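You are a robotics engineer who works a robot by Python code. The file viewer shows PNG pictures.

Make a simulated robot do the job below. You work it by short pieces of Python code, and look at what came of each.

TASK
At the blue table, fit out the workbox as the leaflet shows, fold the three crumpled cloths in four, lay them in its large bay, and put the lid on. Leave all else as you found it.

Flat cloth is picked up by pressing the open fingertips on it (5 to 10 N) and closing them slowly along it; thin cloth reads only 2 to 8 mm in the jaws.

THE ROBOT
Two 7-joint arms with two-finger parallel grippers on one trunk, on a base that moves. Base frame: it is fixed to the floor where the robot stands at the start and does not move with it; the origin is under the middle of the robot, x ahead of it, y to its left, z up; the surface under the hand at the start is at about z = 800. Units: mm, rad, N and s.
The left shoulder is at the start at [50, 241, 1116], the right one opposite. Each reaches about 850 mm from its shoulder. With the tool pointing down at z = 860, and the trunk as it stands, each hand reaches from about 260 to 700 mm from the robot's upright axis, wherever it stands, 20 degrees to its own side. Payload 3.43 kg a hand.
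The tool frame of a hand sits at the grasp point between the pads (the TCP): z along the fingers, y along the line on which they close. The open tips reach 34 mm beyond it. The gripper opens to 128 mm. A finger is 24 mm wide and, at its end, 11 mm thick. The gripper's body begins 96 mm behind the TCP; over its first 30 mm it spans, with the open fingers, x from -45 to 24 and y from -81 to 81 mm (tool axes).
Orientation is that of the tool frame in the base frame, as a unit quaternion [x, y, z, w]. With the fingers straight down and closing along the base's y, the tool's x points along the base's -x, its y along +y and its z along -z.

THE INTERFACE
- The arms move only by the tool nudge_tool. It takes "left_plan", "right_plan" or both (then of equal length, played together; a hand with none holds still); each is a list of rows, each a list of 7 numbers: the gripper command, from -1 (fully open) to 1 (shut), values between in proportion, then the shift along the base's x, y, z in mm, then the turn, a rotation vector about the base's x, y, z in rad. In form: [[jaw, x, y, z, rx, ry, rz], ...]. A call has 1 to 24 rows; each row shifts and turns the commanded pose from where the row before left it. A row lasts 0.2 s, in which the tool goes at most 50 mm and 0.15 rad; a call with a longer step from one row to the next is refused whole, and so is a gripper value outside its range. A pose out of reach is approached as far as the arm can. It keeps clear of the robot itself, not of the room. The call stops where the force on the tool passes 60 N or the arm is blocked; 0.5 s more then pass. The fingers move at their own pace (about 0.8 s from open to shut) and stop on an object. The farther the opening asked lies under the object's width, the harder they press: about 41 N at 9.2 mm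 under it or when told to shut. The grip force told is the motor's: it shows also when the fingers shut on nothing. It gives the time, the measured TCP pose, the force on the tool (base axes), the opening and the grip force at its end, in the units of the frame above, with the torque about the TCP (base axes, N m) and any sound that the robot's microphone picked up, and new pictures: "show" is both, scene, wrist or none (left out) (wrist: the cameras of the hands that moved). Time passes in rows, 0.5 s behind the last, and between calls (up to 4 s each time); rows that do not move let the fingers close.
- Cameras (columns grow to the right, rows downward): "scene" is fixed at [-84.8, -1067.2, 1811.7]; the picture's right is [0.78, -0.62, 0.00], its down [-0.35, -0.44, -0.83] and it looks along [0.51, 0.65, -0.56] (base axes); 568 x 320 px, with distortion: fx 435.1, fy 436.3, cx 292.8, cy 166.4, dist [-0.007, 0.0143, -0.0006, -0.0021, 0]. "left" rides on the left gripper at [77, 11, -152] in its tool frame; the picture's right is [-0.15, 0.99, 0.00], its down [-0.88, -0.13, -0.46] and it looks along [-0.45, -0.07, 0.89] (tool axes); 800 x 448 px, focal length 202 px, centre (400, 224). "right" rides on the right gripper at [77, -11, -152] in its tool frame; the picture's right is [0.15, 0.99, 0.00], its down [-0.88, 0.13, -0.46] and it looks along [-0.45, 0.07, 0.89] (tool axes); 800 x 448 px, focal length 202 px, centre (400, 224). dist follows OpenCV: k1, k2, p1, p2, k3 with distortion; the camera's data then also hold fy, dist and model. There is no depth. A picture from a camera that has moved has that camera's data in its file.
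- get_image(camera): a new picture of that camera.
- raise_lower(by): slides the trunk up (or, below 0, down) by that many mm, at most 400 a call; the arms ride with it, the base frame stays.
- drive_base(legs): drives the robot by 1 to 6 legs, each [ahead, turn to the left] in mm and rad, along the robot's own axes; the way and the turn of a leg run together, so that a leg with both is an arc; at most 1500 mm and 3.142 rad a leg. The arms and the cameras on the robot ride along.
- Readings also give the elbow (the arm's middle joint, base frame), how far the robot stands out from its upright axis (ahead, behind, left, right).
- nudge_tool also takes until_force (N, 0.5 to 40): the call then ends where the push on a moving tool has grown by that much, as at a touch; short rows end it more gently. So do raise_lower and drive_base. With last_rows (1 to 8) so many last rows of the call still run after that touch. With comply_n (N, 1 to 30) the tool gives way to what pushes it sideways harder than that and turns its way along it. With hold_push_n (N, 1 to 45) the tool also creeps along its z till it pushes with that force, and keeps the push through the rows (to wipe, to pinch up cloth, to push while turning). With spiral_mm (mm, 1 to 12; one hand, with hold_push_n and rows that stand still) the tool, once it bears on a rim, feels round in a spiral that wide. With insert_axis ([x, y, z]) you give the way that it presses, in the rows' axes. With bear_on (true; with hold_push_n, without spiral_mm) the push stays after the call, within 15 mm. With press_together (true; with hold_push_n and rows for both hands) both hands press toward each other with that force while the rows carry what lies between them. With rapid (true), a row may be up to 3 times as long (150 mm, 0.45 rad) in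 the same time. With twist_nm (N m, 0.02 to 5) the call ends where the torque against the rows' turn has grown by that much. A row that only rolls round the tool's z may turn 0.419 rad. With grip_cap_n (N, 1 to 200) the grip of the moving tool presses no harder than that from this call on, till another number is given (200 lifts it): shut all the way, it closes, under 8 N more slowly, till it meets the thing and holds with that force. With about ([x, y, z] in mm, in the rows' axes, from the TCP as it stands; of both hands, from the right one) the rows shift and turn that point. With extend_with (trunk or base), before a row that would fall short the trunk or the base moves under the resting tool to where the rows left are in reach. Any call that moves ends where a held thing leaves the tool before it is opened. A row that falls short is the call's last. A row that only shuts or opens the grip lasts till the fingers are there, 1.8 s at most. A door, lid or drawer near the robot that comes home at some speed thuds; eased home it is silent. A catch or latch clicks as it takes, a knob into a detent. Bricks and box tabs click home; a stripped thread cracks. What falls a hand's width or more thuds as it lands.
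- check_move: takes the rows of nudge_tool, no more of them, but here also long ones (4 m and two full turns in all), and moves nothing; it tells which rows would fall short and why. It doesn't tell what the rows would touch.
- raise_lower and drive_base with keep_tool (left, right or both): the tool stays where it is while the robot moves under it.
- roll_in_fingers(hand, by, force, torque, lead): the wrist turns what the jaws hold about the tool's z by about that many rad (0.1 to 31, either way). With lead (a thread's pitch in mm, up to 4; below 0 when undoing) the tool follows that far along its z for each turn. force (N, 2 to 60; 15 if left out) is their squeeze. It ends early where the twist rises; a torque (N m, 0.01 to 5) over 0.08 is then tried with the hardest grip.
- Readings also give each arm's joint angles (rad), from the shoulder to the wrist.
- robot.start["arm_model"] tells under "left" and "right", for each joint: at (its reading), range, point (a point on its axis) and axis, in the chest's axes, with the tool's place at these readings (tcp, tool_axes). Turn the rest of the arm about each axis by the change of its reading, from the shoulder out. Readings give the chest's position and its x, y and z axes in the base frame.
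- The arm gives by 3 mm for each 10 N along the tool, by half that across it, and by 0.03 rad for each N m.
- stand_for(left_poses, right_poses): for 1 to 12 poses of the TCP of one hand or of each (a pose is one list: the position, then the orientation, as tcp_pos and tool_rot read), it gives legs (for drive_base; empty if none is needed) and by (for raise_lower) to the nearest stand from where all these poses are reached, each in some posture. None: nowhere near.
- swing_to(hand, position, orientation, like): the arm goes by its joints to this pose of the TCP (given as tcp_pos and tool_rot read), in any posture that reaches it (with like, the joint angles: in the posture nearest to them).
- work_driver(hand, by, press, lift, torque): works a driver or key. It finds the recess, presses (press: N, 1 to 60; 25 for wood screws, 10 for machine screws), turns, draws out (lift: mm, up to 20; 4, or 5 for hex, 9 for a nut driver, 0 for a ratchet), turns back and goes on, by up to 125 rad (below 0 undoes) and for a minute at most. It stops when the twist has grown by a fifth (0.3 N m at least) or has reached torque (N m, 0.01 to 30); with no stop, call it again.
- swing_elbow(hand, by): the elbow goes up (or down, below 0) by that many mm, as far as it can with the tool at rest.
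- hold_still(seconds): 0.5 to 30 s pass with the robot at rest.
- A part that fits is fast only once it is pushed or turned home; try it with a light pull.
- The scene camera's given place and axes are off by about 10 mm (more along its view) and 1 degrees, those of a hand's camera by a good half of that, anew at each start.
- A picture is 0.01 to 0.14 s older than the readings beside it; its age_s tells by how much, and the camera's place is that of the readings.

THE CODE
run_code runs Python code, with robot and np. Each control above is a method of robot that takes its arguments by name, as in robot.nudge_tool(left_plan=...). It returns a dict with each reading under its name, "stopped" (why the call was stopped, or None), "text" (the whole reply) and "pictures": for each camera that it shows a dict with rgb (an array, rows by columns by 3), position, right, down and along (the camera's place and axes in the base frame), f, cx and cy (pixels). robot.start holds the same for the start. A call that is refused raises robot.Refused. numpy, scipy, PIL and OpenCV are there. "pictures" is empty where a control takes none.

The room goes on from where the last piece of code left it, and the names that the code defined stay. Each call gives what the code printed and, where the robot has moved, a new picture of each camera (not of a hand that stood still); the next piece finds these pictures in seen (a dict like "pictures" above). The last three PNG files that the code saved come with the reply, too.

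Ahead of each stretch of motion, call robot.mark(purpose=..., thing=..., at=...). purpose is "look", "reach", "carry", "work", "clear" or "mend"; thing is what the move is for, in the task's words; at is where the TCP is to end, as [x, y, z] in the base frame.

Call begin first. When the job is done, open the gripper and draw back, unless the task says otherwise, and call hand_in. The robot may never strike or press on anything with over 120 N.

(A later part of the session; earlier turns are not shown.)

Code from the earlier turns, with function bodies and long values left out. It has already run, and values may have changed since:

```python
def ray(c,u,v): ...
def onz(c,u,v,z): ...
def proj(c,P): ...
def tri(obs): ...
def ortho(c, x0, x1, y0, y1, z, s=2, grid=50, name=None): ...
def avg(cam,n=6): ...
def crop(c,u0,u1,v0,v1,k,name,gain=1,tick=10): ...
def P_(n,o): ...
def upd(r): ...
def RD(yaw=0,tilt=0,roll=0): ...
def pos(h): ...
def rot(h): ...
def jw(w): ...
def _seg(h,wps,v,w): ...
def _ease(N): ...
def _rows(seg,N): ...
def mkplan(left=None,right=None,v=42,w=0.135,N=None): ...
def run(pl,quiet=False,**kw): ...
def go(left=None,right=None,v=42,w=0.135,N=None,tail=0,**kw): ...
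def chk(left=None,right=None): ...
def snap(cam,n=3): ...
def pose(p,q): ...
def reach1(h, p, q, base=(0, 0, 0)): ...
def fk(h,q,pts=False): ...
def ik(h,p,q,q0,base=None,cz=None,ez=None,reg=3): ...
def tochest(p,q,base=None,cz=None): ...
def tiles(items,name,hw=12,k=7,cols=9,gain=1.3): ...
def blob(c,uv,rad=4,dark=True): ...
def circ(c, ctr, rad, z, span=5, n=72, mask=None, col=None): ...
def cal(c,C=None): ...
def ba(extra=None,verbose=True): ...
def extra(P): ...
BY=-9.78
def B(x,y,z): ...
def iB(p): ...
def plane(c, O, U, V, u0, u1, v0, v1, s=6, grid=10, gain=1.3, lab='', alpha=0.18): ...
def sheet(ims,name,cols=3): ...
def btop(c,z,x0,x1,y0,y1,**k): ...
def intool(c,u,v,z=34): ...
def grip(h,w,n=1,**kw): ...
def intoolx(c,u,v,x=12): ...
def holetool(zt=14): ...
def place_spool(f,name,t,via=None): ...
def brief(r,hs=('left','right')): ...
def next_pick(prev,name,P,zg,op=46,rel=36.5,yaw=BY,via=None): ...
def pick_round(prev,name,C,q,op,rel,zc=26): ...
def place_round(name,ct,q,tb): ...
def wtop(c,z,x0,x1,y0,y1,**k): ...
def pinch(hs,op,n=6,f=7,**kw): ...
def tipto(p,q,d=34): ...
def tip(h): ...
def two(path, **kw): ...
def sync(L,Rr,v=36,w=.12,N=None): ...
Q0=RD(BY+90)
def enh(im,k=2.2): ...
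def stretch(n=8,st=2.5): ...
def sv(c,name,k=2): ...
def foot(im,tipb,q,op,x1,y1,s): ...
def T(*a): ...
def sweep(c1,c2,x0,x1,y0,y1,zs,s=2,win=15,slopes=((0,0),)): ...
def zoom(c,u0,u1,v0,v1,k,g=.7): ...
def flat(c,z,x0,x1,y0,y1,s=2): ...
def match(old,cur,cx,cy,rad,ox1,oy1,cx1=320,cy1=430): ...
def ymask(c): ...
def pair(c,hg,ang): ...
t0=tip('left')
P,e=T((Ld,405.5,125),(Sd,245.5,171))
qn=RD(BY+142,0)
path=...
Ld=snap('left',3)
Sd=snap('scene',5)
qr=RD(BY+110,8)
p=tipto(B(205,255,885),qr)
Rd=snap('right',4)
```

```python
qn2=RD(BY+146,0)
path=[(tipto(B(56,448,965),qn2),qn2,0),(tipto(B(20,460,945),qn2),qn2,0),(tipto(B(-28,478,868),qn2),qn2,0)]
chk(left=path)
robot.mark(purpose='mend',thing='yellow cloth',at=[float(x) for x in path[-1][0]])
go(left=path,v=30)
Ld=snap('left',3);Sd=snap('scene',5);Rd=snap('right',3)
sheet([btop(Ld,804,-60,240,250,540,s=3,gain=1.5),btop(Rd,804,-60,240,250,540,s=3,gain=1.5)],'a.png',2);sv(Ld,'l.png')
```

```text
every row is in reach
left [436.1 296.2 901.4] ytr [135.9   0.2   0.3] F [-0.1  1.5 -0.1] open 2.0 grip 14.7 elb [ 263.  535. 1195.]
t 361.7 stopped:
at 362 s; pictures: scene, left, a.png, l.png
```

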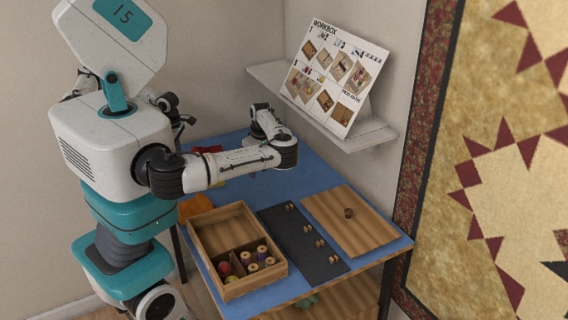

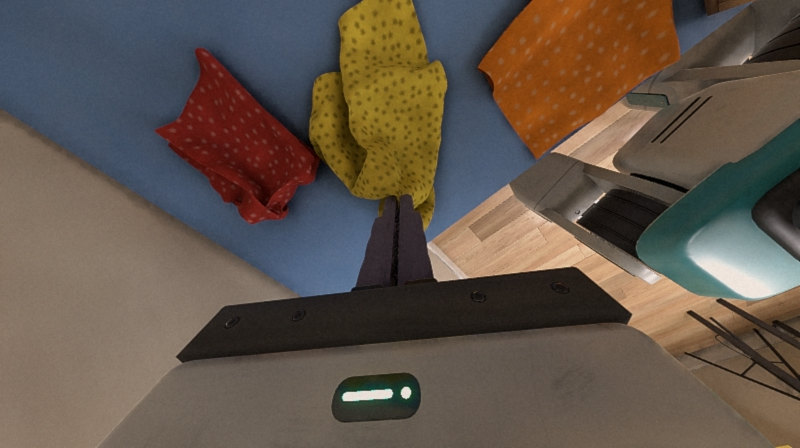

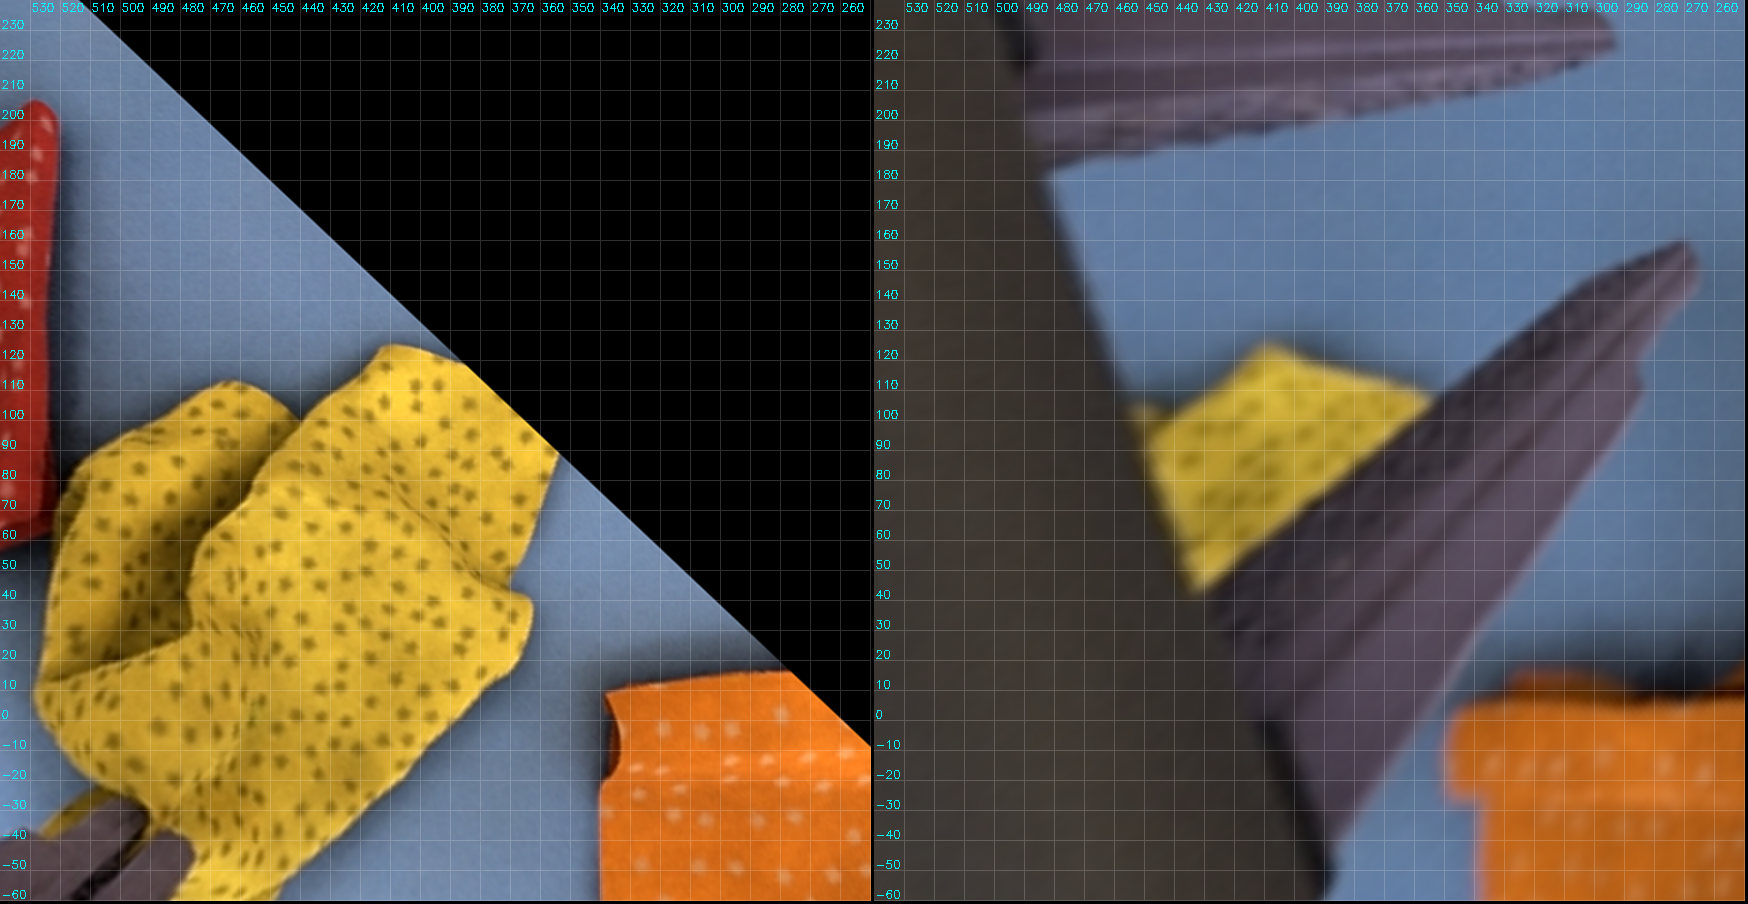

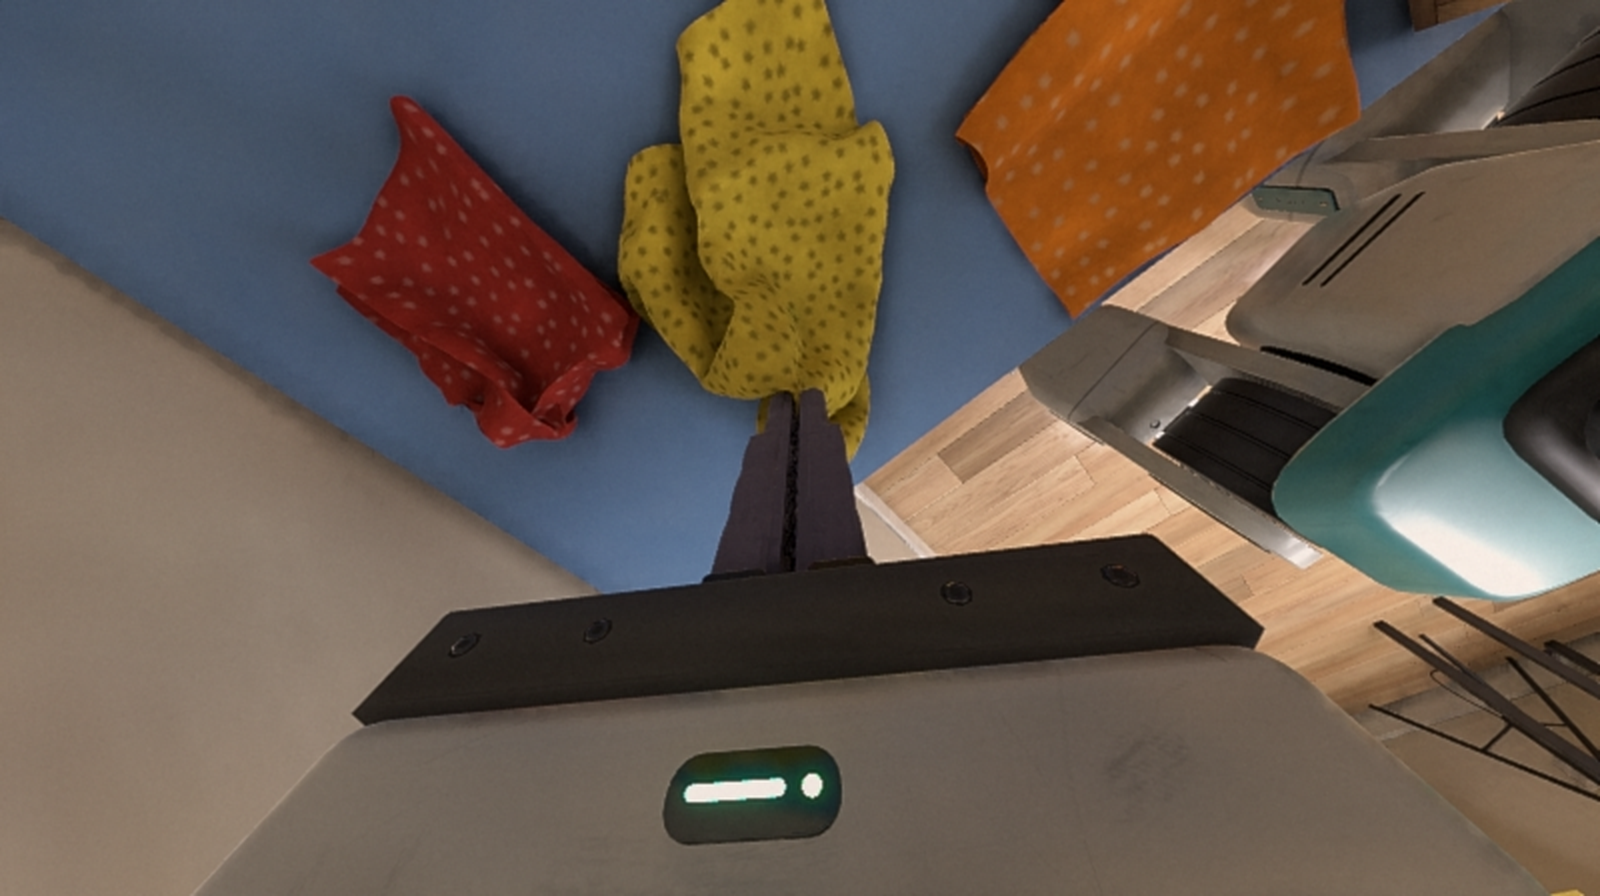

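```python
robot.mark(purpose='mend',thing='yellow cloth',at=[float(x) for x in tipto(B(80,373,803),Q0)])
grip('left',44,n=1,quiet=True)
qr=RD(BY+72,0);qlw=RD(BY+115,-12)
Lp=[(tipto(B(-20,500,915),qn2),qn2,44),(tipto(B(60,545,935),qlw),qlw,44)]
Rp=[(tipto(B(130,320,880),RD(BY+88,3)),RD(BY+88,3),44),(tipto(B(82,368,842),qr),qr,44)]
chk(left=Lp,right=Rp)
go(left=Lp,right=Rp,v=36)
Ld=snap('left',3);Rd=snap('right',3)
im=btop(Rd,802,0,160,310,470,s=5,gain=1.5);foot(im,(80.5,373.5,802),qr,44,160,470,5)
sheet([btop(Ld,804,-100,160,310,560,s=3.2,gain=1.5),im],'a.png',2)
```

```text
every row is in reach
left [531.9 353.8 969. ] ytr [105.3 -12.3   0.4] F [ 0.8  1.1 -1.7] open 44.2 grip 0.1 elb [ 253.  539. 1211.]
right [525.2 169.2 875.9] ytr [62.  -0.1 -0.1] F [-0.8  0.3  0.2] open 44.2 grip 0.2 elb [ 495. -126. 1160.]
t 364.8 stopped:
at 365 s; pictures: scene, right, left, a.png
```

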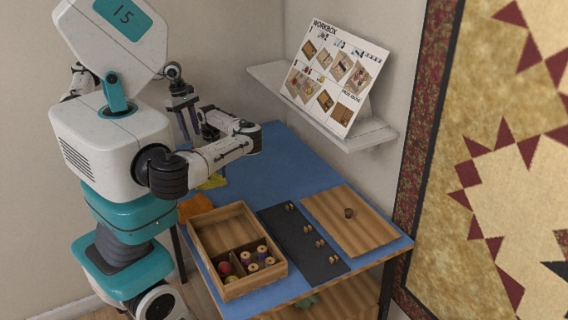

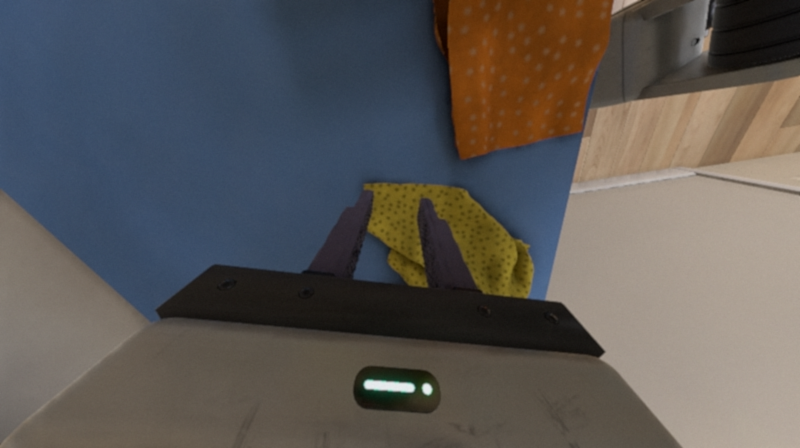

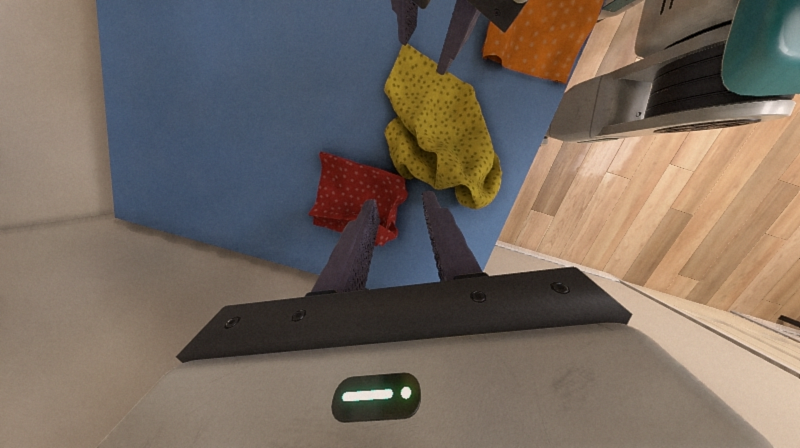

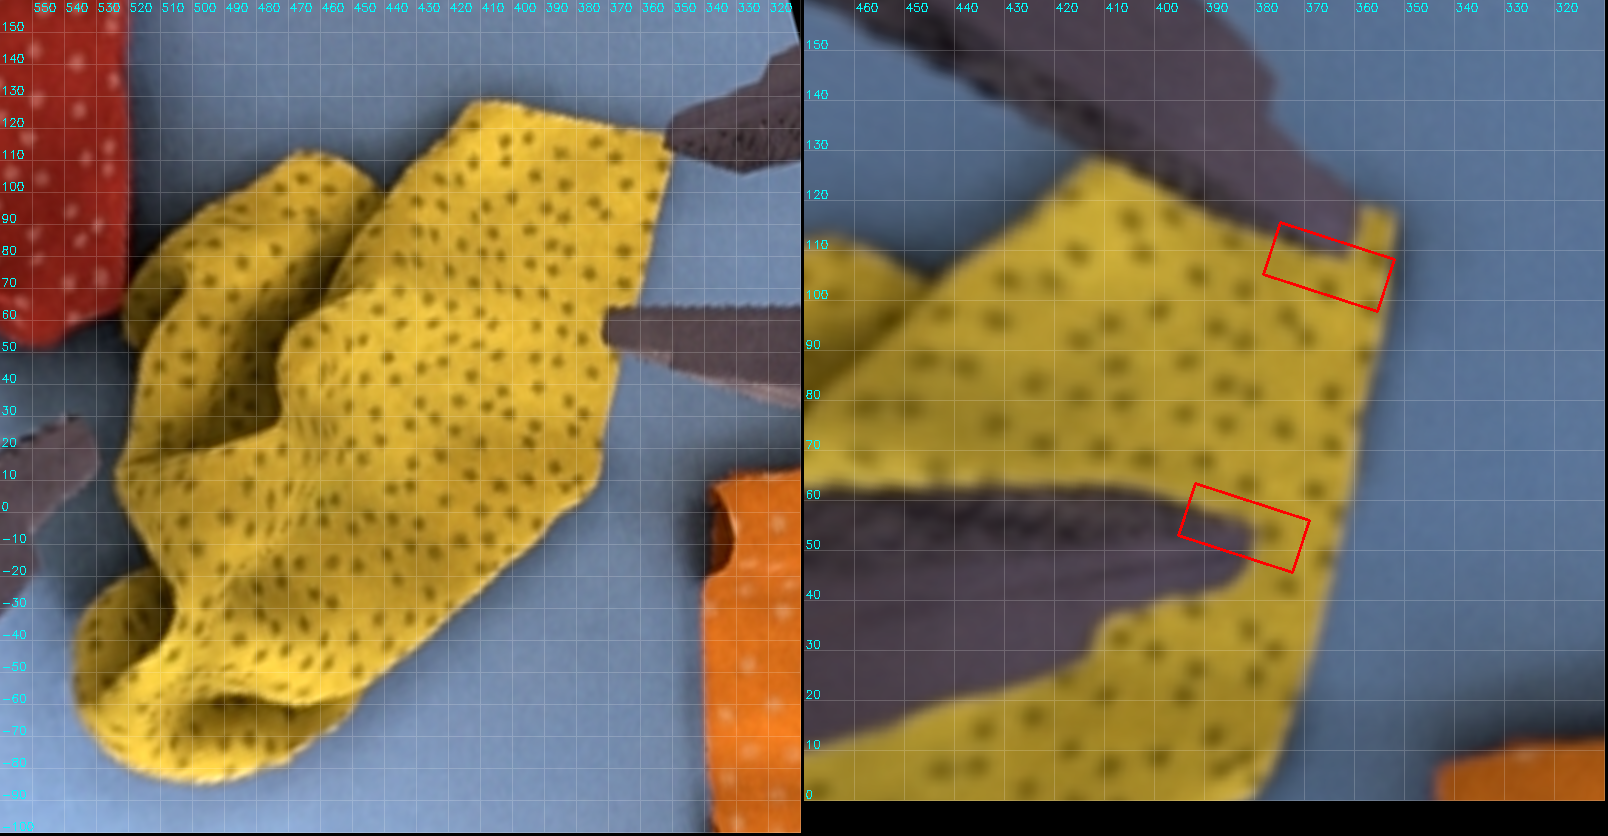

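```python
qr=RD(BY+79,0)
p=tipto(B(92.5,373.5,805),qr)
go(right=[(p+[0,0,12],qr,40),(p,qr,40)],v=22)
r=pinch(['right'],40,n=6,f=8.5)
print(iB(tip('right')))
```

```text
right [536.5 172.6 839.1] ytr [69.4  0.2 -0.1] F [-0.5  1.   1.4] open 40.3 grip 0.0 elb [ 488. -118. 1140.]
t 365.7 stopped:  
right [537. 173. 835.] ytr [69.6  0.3  0.1] F [0.8 1.3 8.1] open 2.0 grip 12.1 elb [ 486. -117. 1136.]
t 378.5 stopped:  
[ 92.9 374.  801. ]
at 379 s; pictures: scene, right
```

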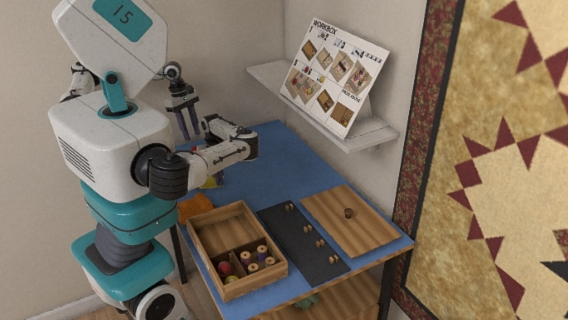

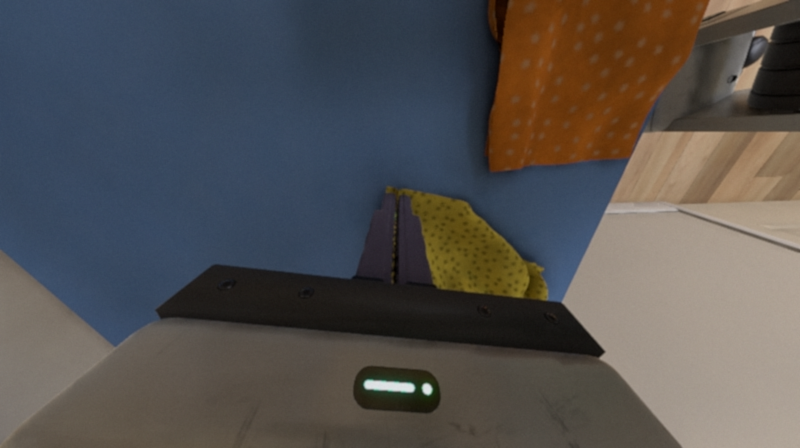

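```python
qa=RD(BY+85,3);qb=RD(BY+90,5)
path=[(tipto(B(110,375,960),qa),qa,0),(tipto(B(165,360,1150),qb),qb,0)]
chk(right=path)
robot.mark(purpose='mend',thing='yellow cloth',at=[float(x) for x in path[-1][0]])
go(right=path,v=40)
for i in range(8): robot.get_image(camera='scene')
Rc=snap('right',2);Lc=snap('left',2);Sc=snap('scene',4)
sheet([zoom(Rc,340,460,120,230,7),zoom(Sc,195,290,100,190,10)],'a.png',2);sv(Lc,'l.png')
```

```text
every row is in reach
right [ 604.9  143.5 1180.5] ytr [80.   4.7  0.2] F [-0.6  0.3 -0.3] open 2.0 grip 12.1 elb [ 484. -132. 1311.]
t 381.2 stopped:
at 383 s; pictures: scene, right, a.png, l.png
```

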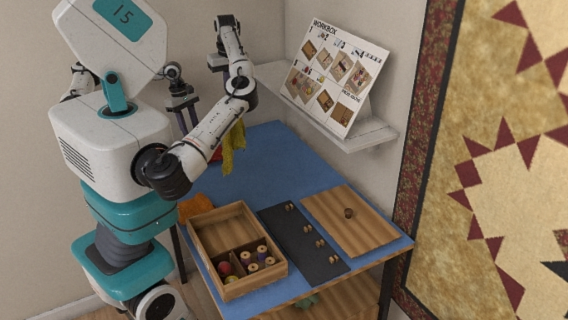

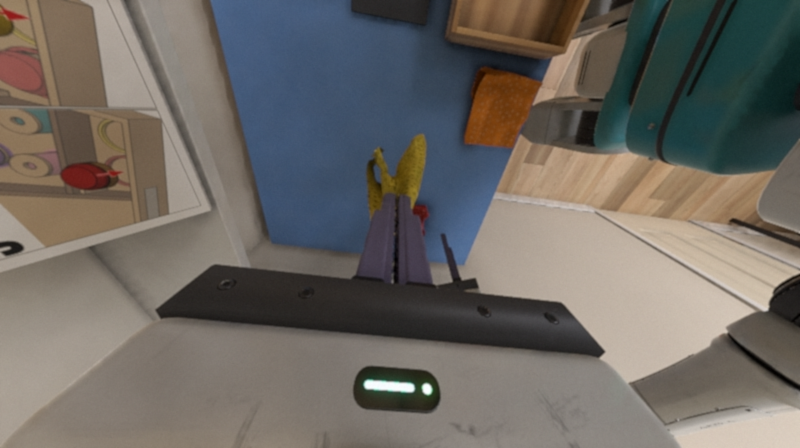

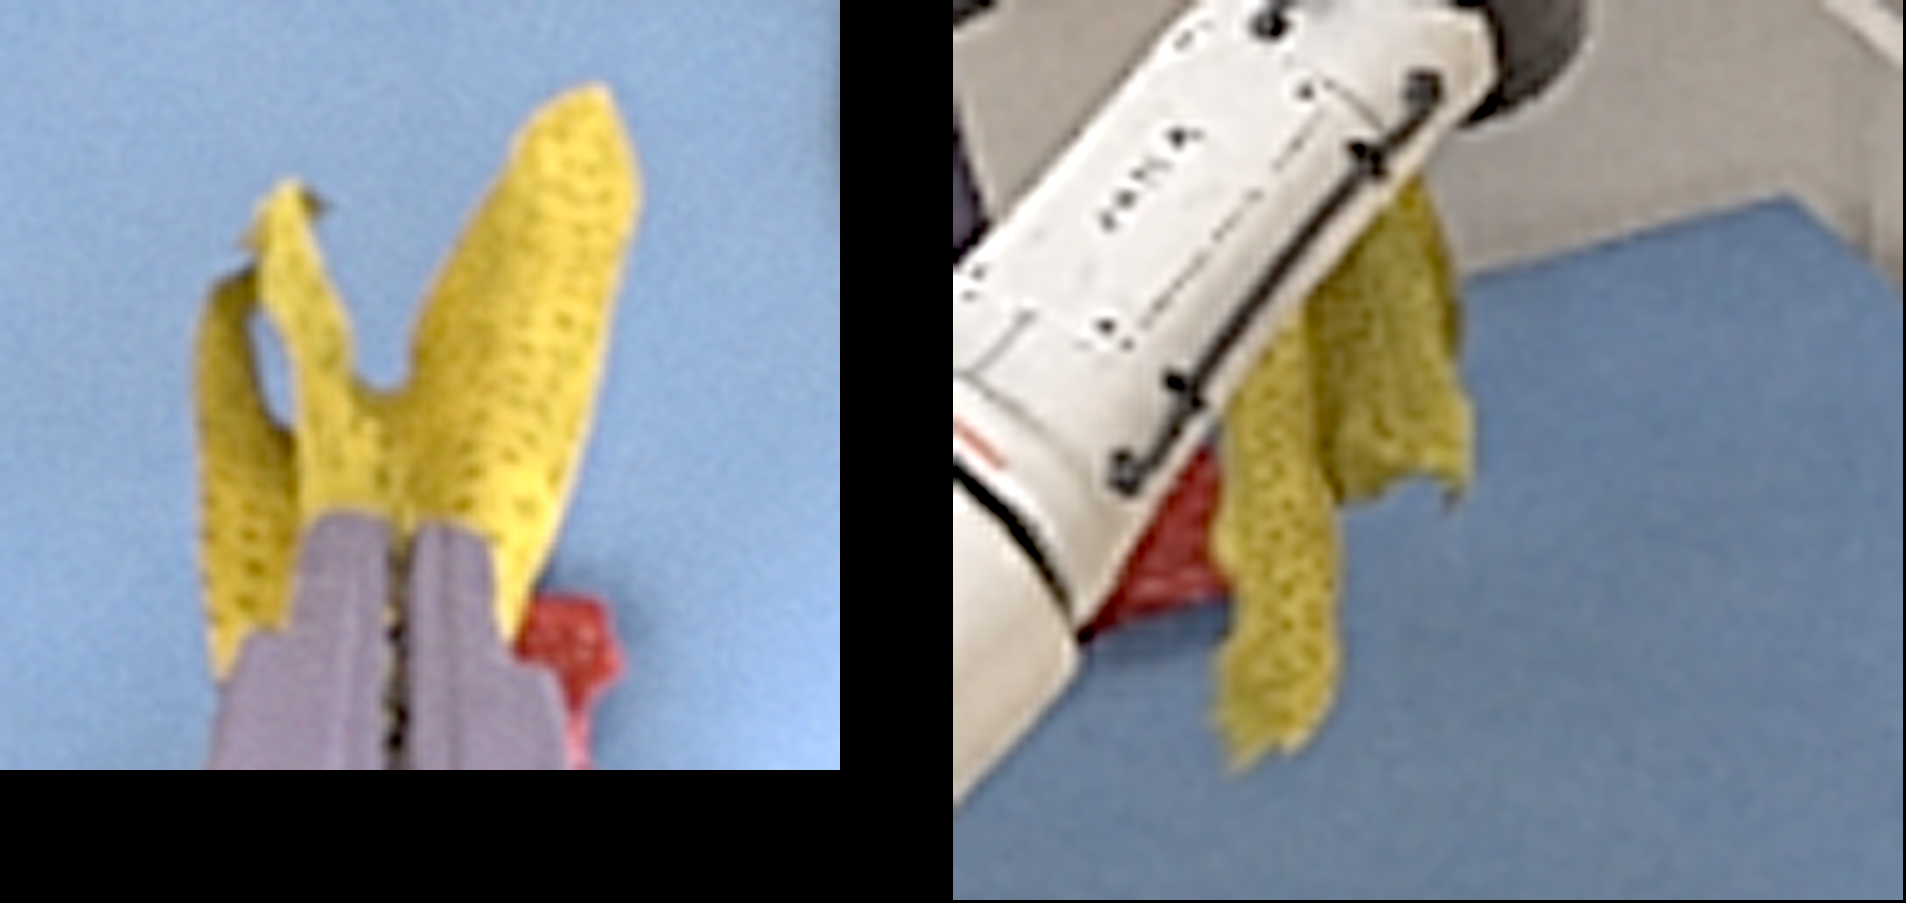

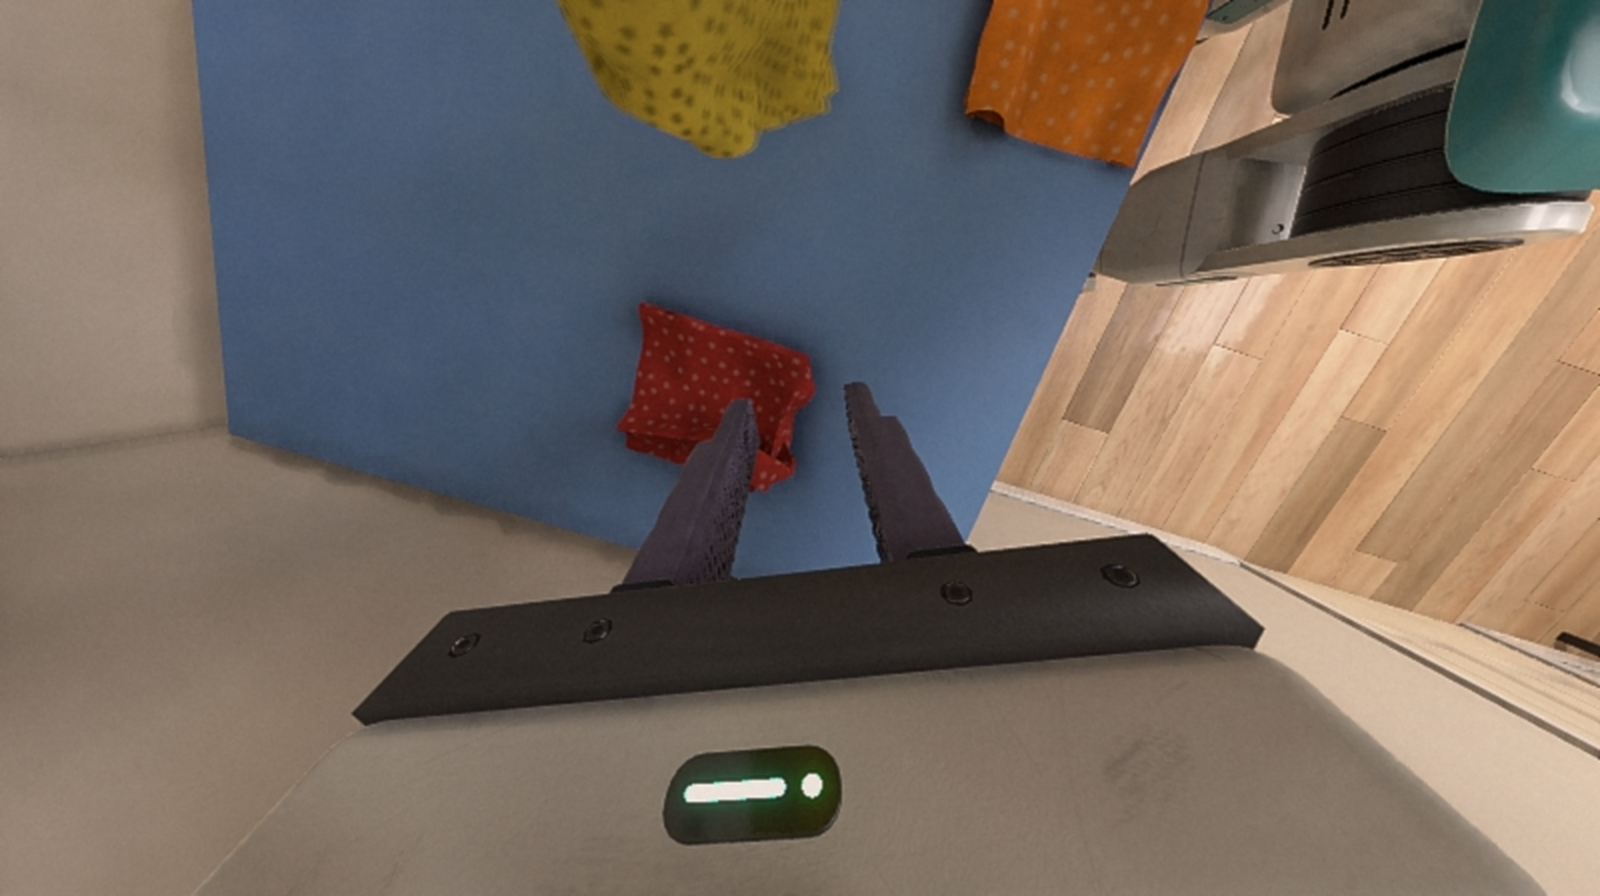

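```python
for i in range(6): robot.get_image(camera='scene')
Rc=snap('right',3);Lc=snap('left',3);Sc=snap('scene',6)
a=crop(Rc,355,440,125,225,10,None,gain=1.5);b=crop(Sc,205,260,110,185,13,None,gain=1.3)
sheet([a,b],'a.png',2);crop(Lc,270,440,0,100,8,'b.png',gain=1.5);
```

```text
at 386 s; pictures: a.png, b.png
```

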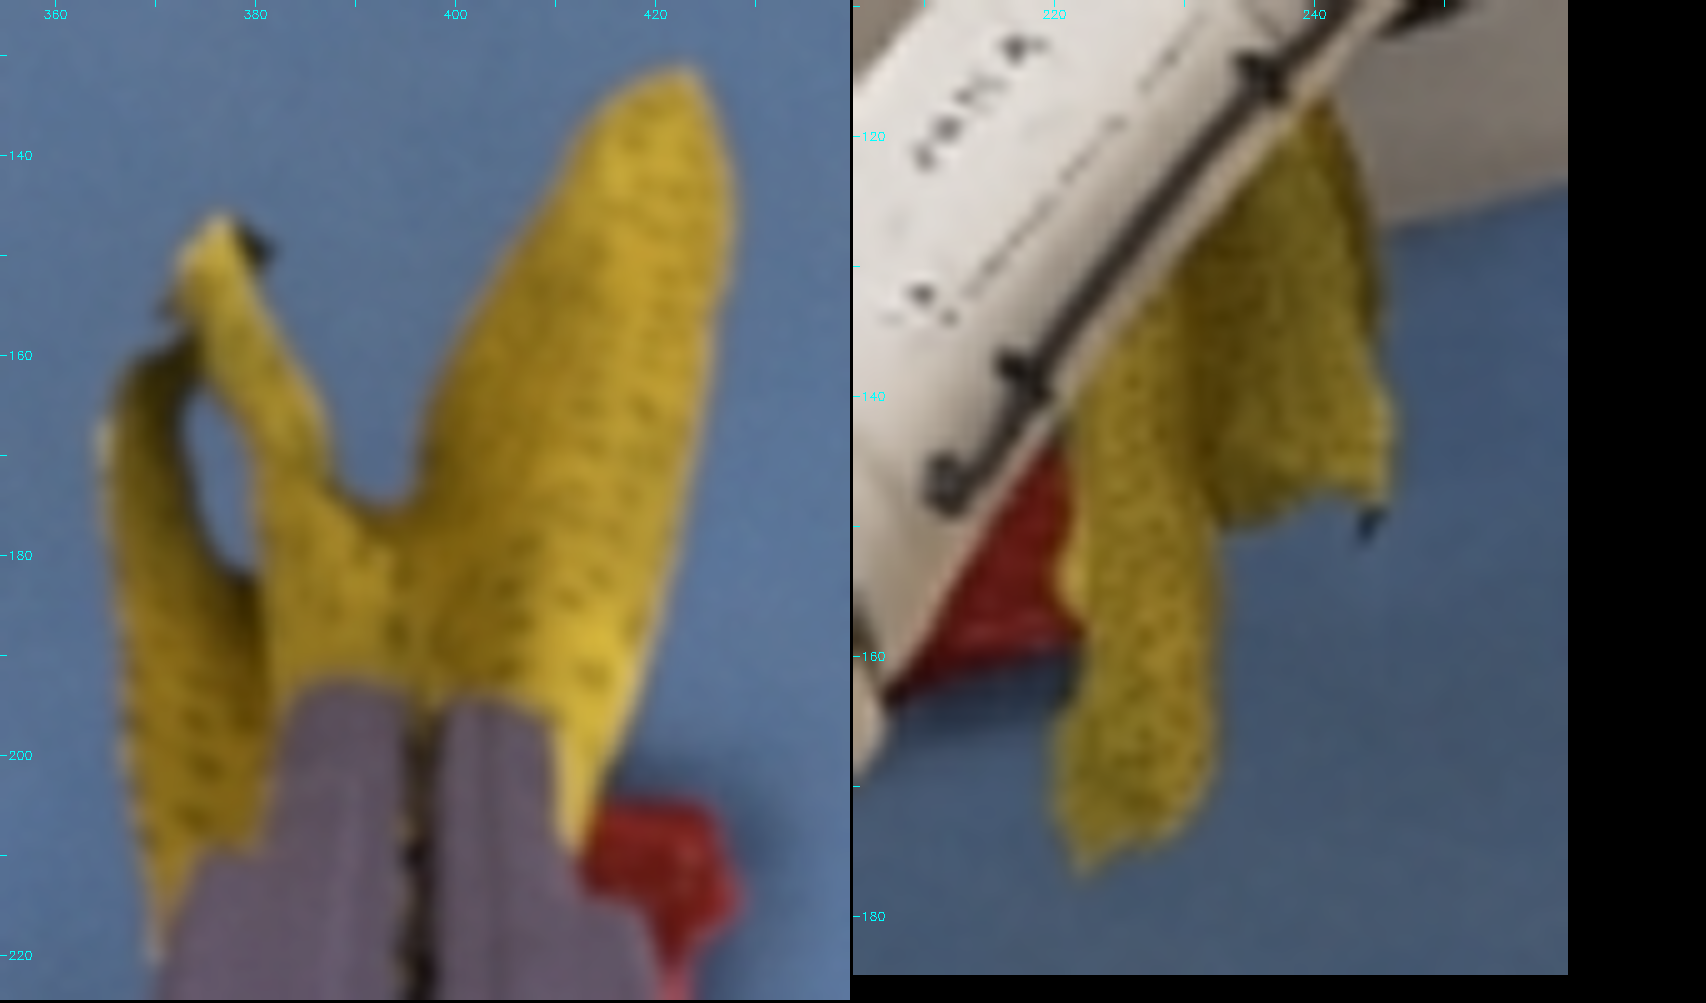

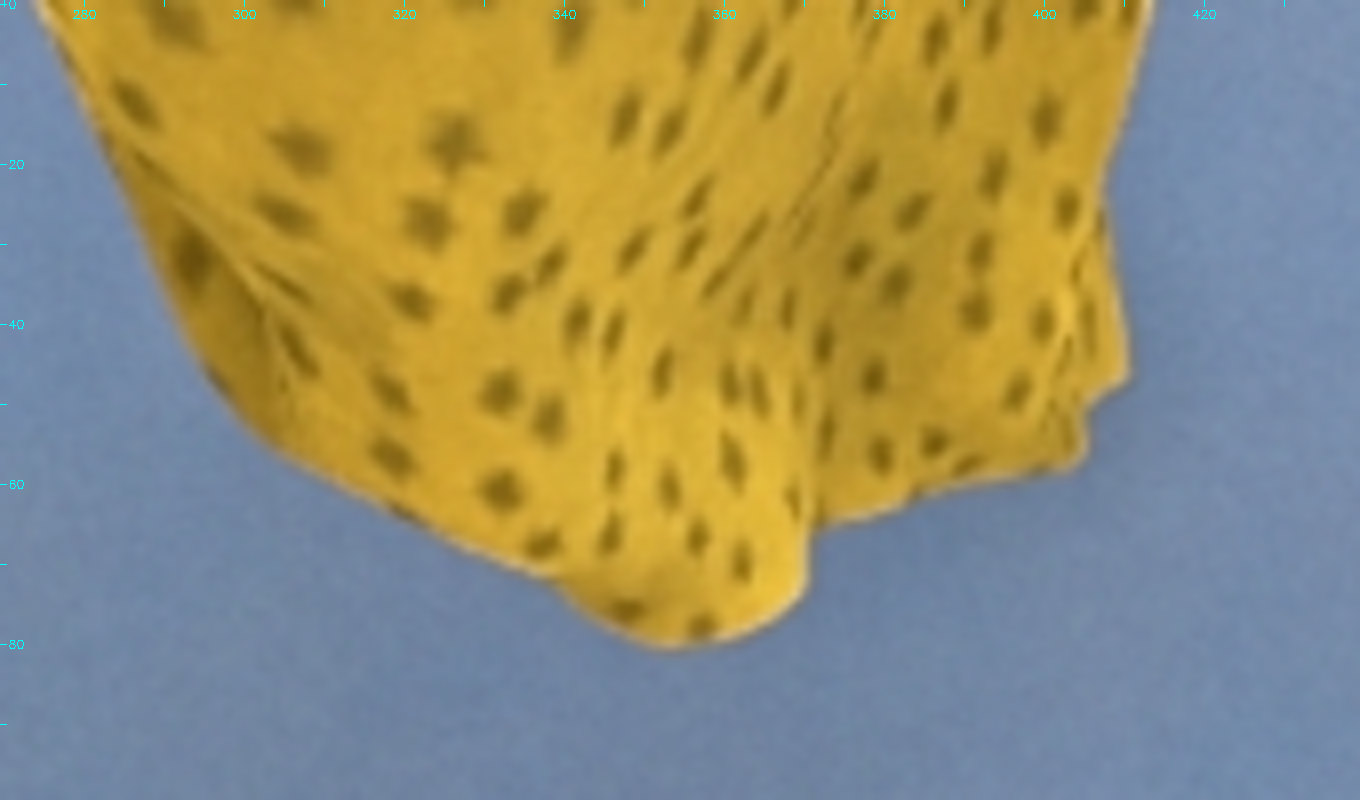

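```python
t0=tip('right');print(iB(t0))
for a in [((Rc,380,149),(Sc,244,150)),((Rc,423,131),(Sc,222,177)),((Rc,423,131),(Sc,229,174)),((Rc,371,155),(Sc,244,150)),((Rc,365,165),(Sc,245,135)),((Rc,392,176),(Sc,233,150)),((Lc,354,80),(Sc,220,154))]:
    P,e=T(*a);print([x[1:] for x in a],np.round(iB(P)),round(np.linalg.norm(P-t0)),e)
```

```text
[ 164.7  359.1 1146.6]
[(380, 149), (244, 150)] [199. 356. 933.] 216 [array([0.5, 0.3]), array([ 0.3, -0. ])]
[(423, 131), (222, 177)] [105. 329. 856.] 299 [array([5.4, 3.8]), array([3.7, 0.2])]
[(423, 131), (229, 174)] [118. 322. 870.] 283 [array([0.5, 0.4]), array([0.4, 0. ])]
[(371, 155), (244, 150)] [211. 375. 919.] 232 [array([2.9, 1.6]), array([ 1.6, -0.2])]
[(365, 165), (245, 135)] [216. 375. 984.] 171 [array([1.4, 0.7]), array([ 0.7, -0.1])]
[(392, 176), (233, 150)] [172. 411. 911.] 242 [array([-0.4, -0.2]), array([-0.2, -0. ])]
[(354, 80), (220, 154)] [135. 440. 892.] 268 [array([6.7, 3.5]), array([ 1.6, -0.9])]
at 386 s; pictures: none, as the robot has not moved
```

```python
qc=RD(BY+40,5)
path=[(tipto(B(192,390,1135),qc),qc,0),(tipto(B(192,370,1098),qc),qc,0),(tipto(B(190,325,1065),qc),qc,0),(tipto(B(188,215,980),qc),qc,0),(tipto(B(188,100,885),qc),qc,0)]
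chk(right=path)
robot.mark(purpose='mend',thing='yellow cloth',at=[float(x) for x in path[-1][0]])
go(right=path,v=34)
Ra=snap('right');La=snap('left');Sa=snap('scene')
sheet([btop(La,803,40,300,170,470,s=3,gain=1.4),btop(Ra,803,40,300,170,470,s=3,gain=1.4)],'a.png',2)
crop(La,260,460,0,140,7,'b.png',gain=1.5);
```

```text
every row is in reach
right [ 581.1 -114.7  918.5] ytr [30.5  5.1 -0.3] F [0.3 0.4 0.9] open 2.0 grip 12.2 elb [ 458.  -405.  1183.1]
t 390.0 stopped:
at 390 s; pictures: scene, right, a.png, b.png
```

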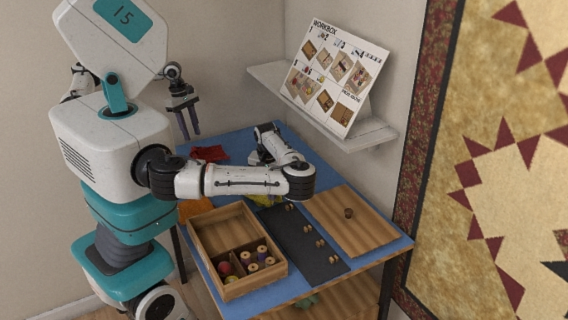

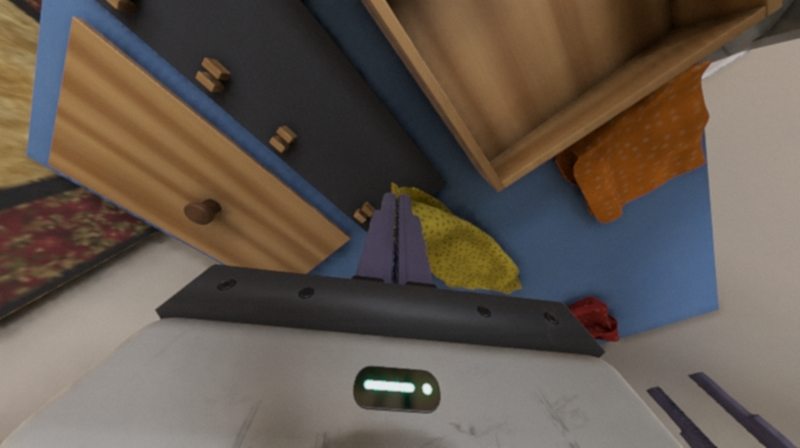

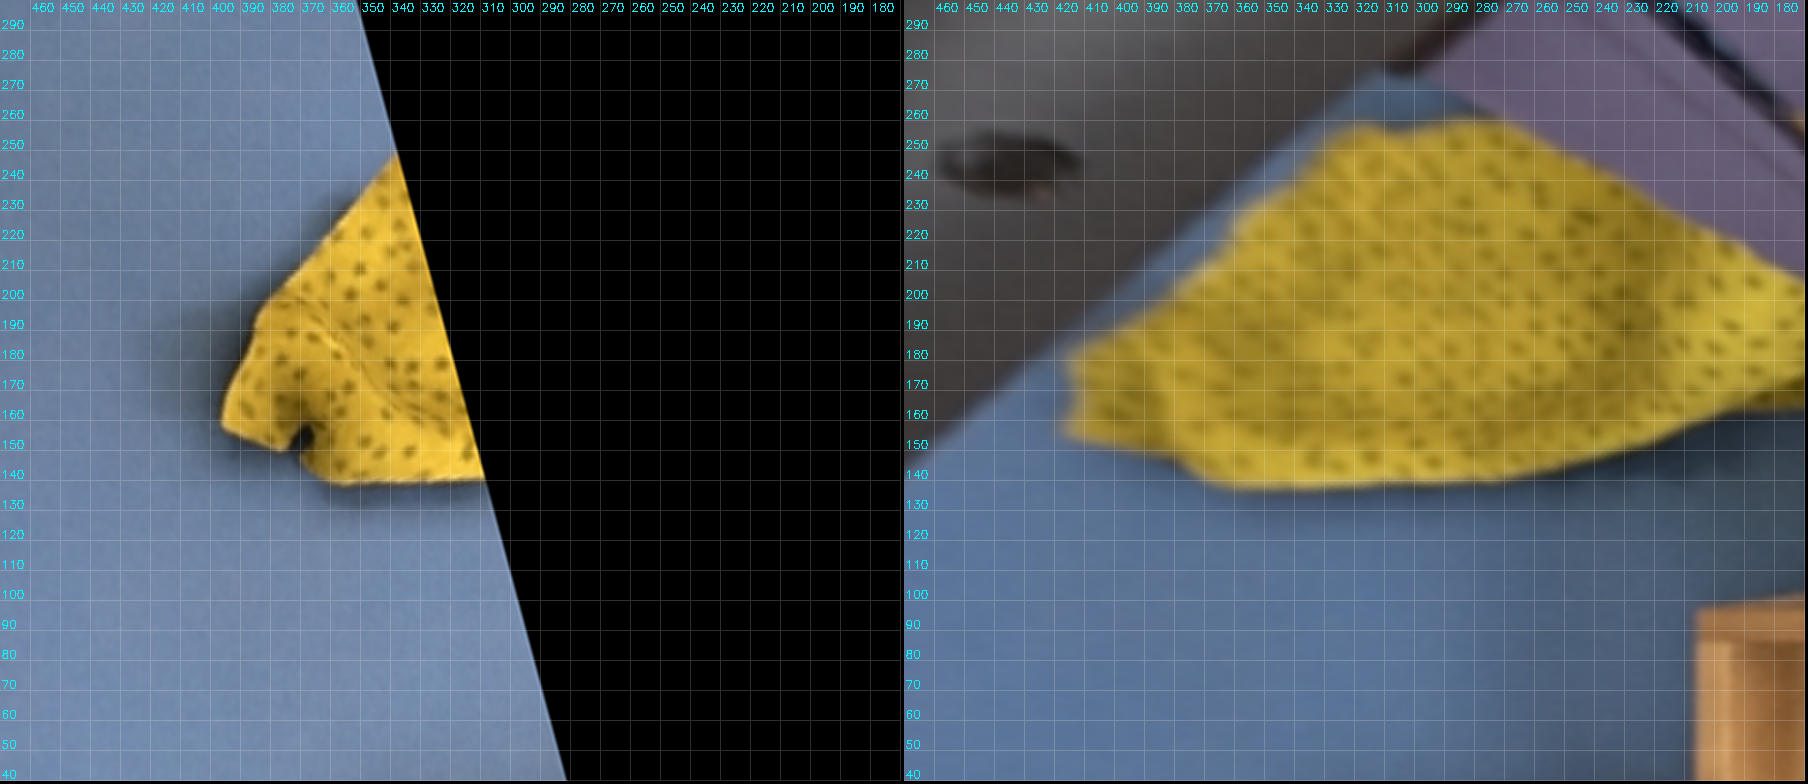

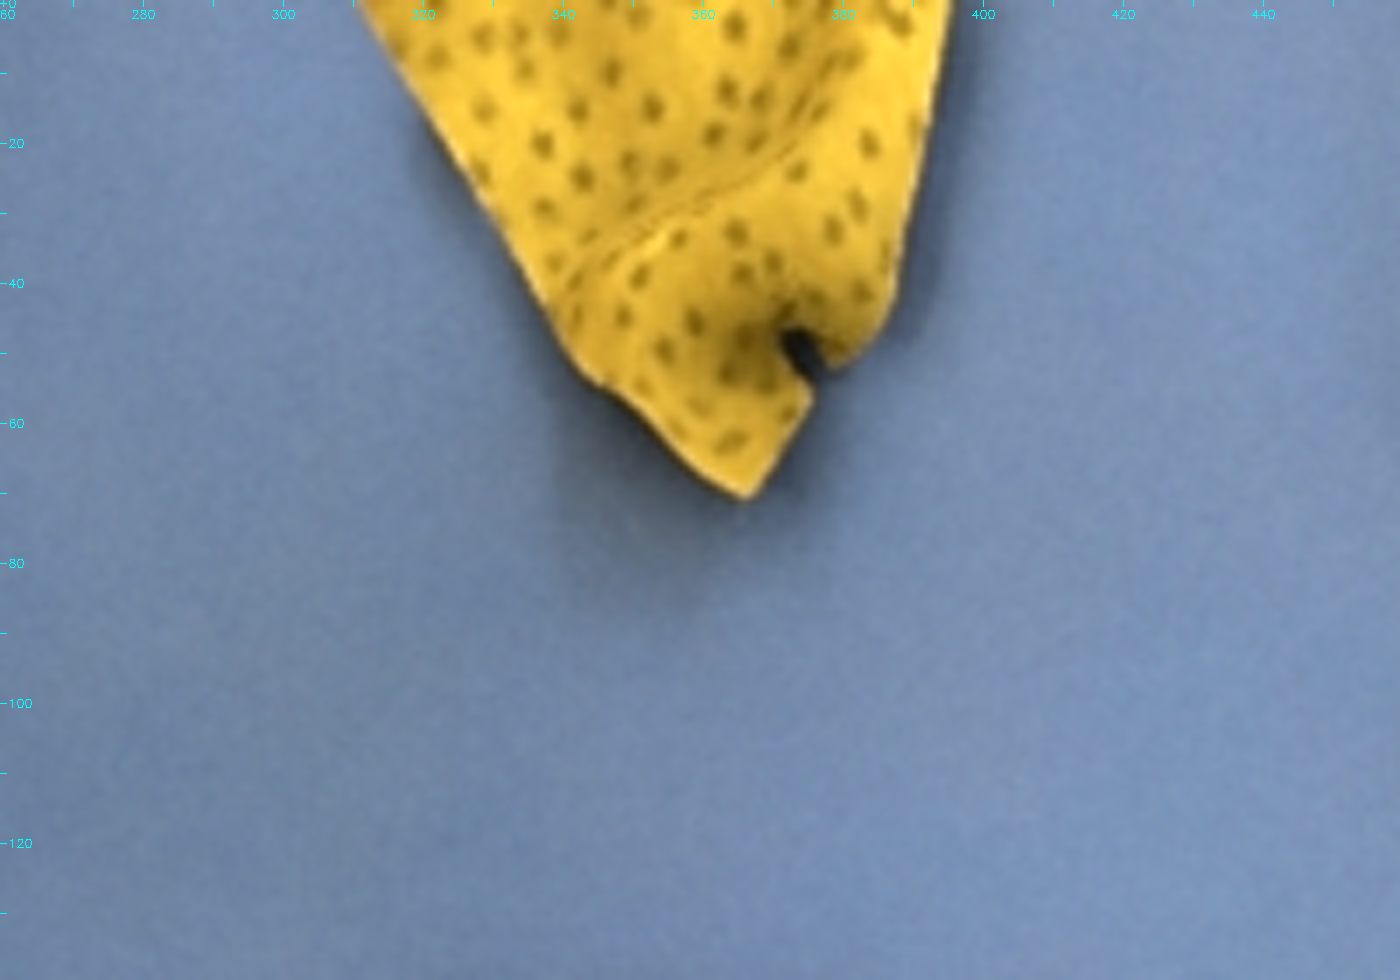

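```python
ql=RD(BY+155,0)
p=tipto(B(172,376,842),ql)
robot.mark(purpose='mend',thing='yellow cloth',at=[float(x) for x in tipto(B(172,376,803),ql)])
chk(left=[(p,ql,44)])
go(left=[(tipto(B(135,440,880),RD(BY+142,-3)),RD(BY+142,-3),44),(p,ql,44)],v=40)
Lc=snap('left')
im=btop(Lc,804,110,280,230,430,s=5,gain=1.4)
foot(im,(172,376,802),ql,44,280,430,5)
sheet([im],'a.png',1);crop(Lc,300,520,30,240,5,'b.png',gain=1.5);
```

```text
every row is in reach
left [615.2 161.8 875.7] ytr [145.4   0.1  -0.1] F [-0.3  2.  -1.6] open 44.2 grip 0.1 elb [ 418.  379. 1176.]
t 392.2 stopped:
at 392 s; pictures: scene, left, a.png, b.png
```

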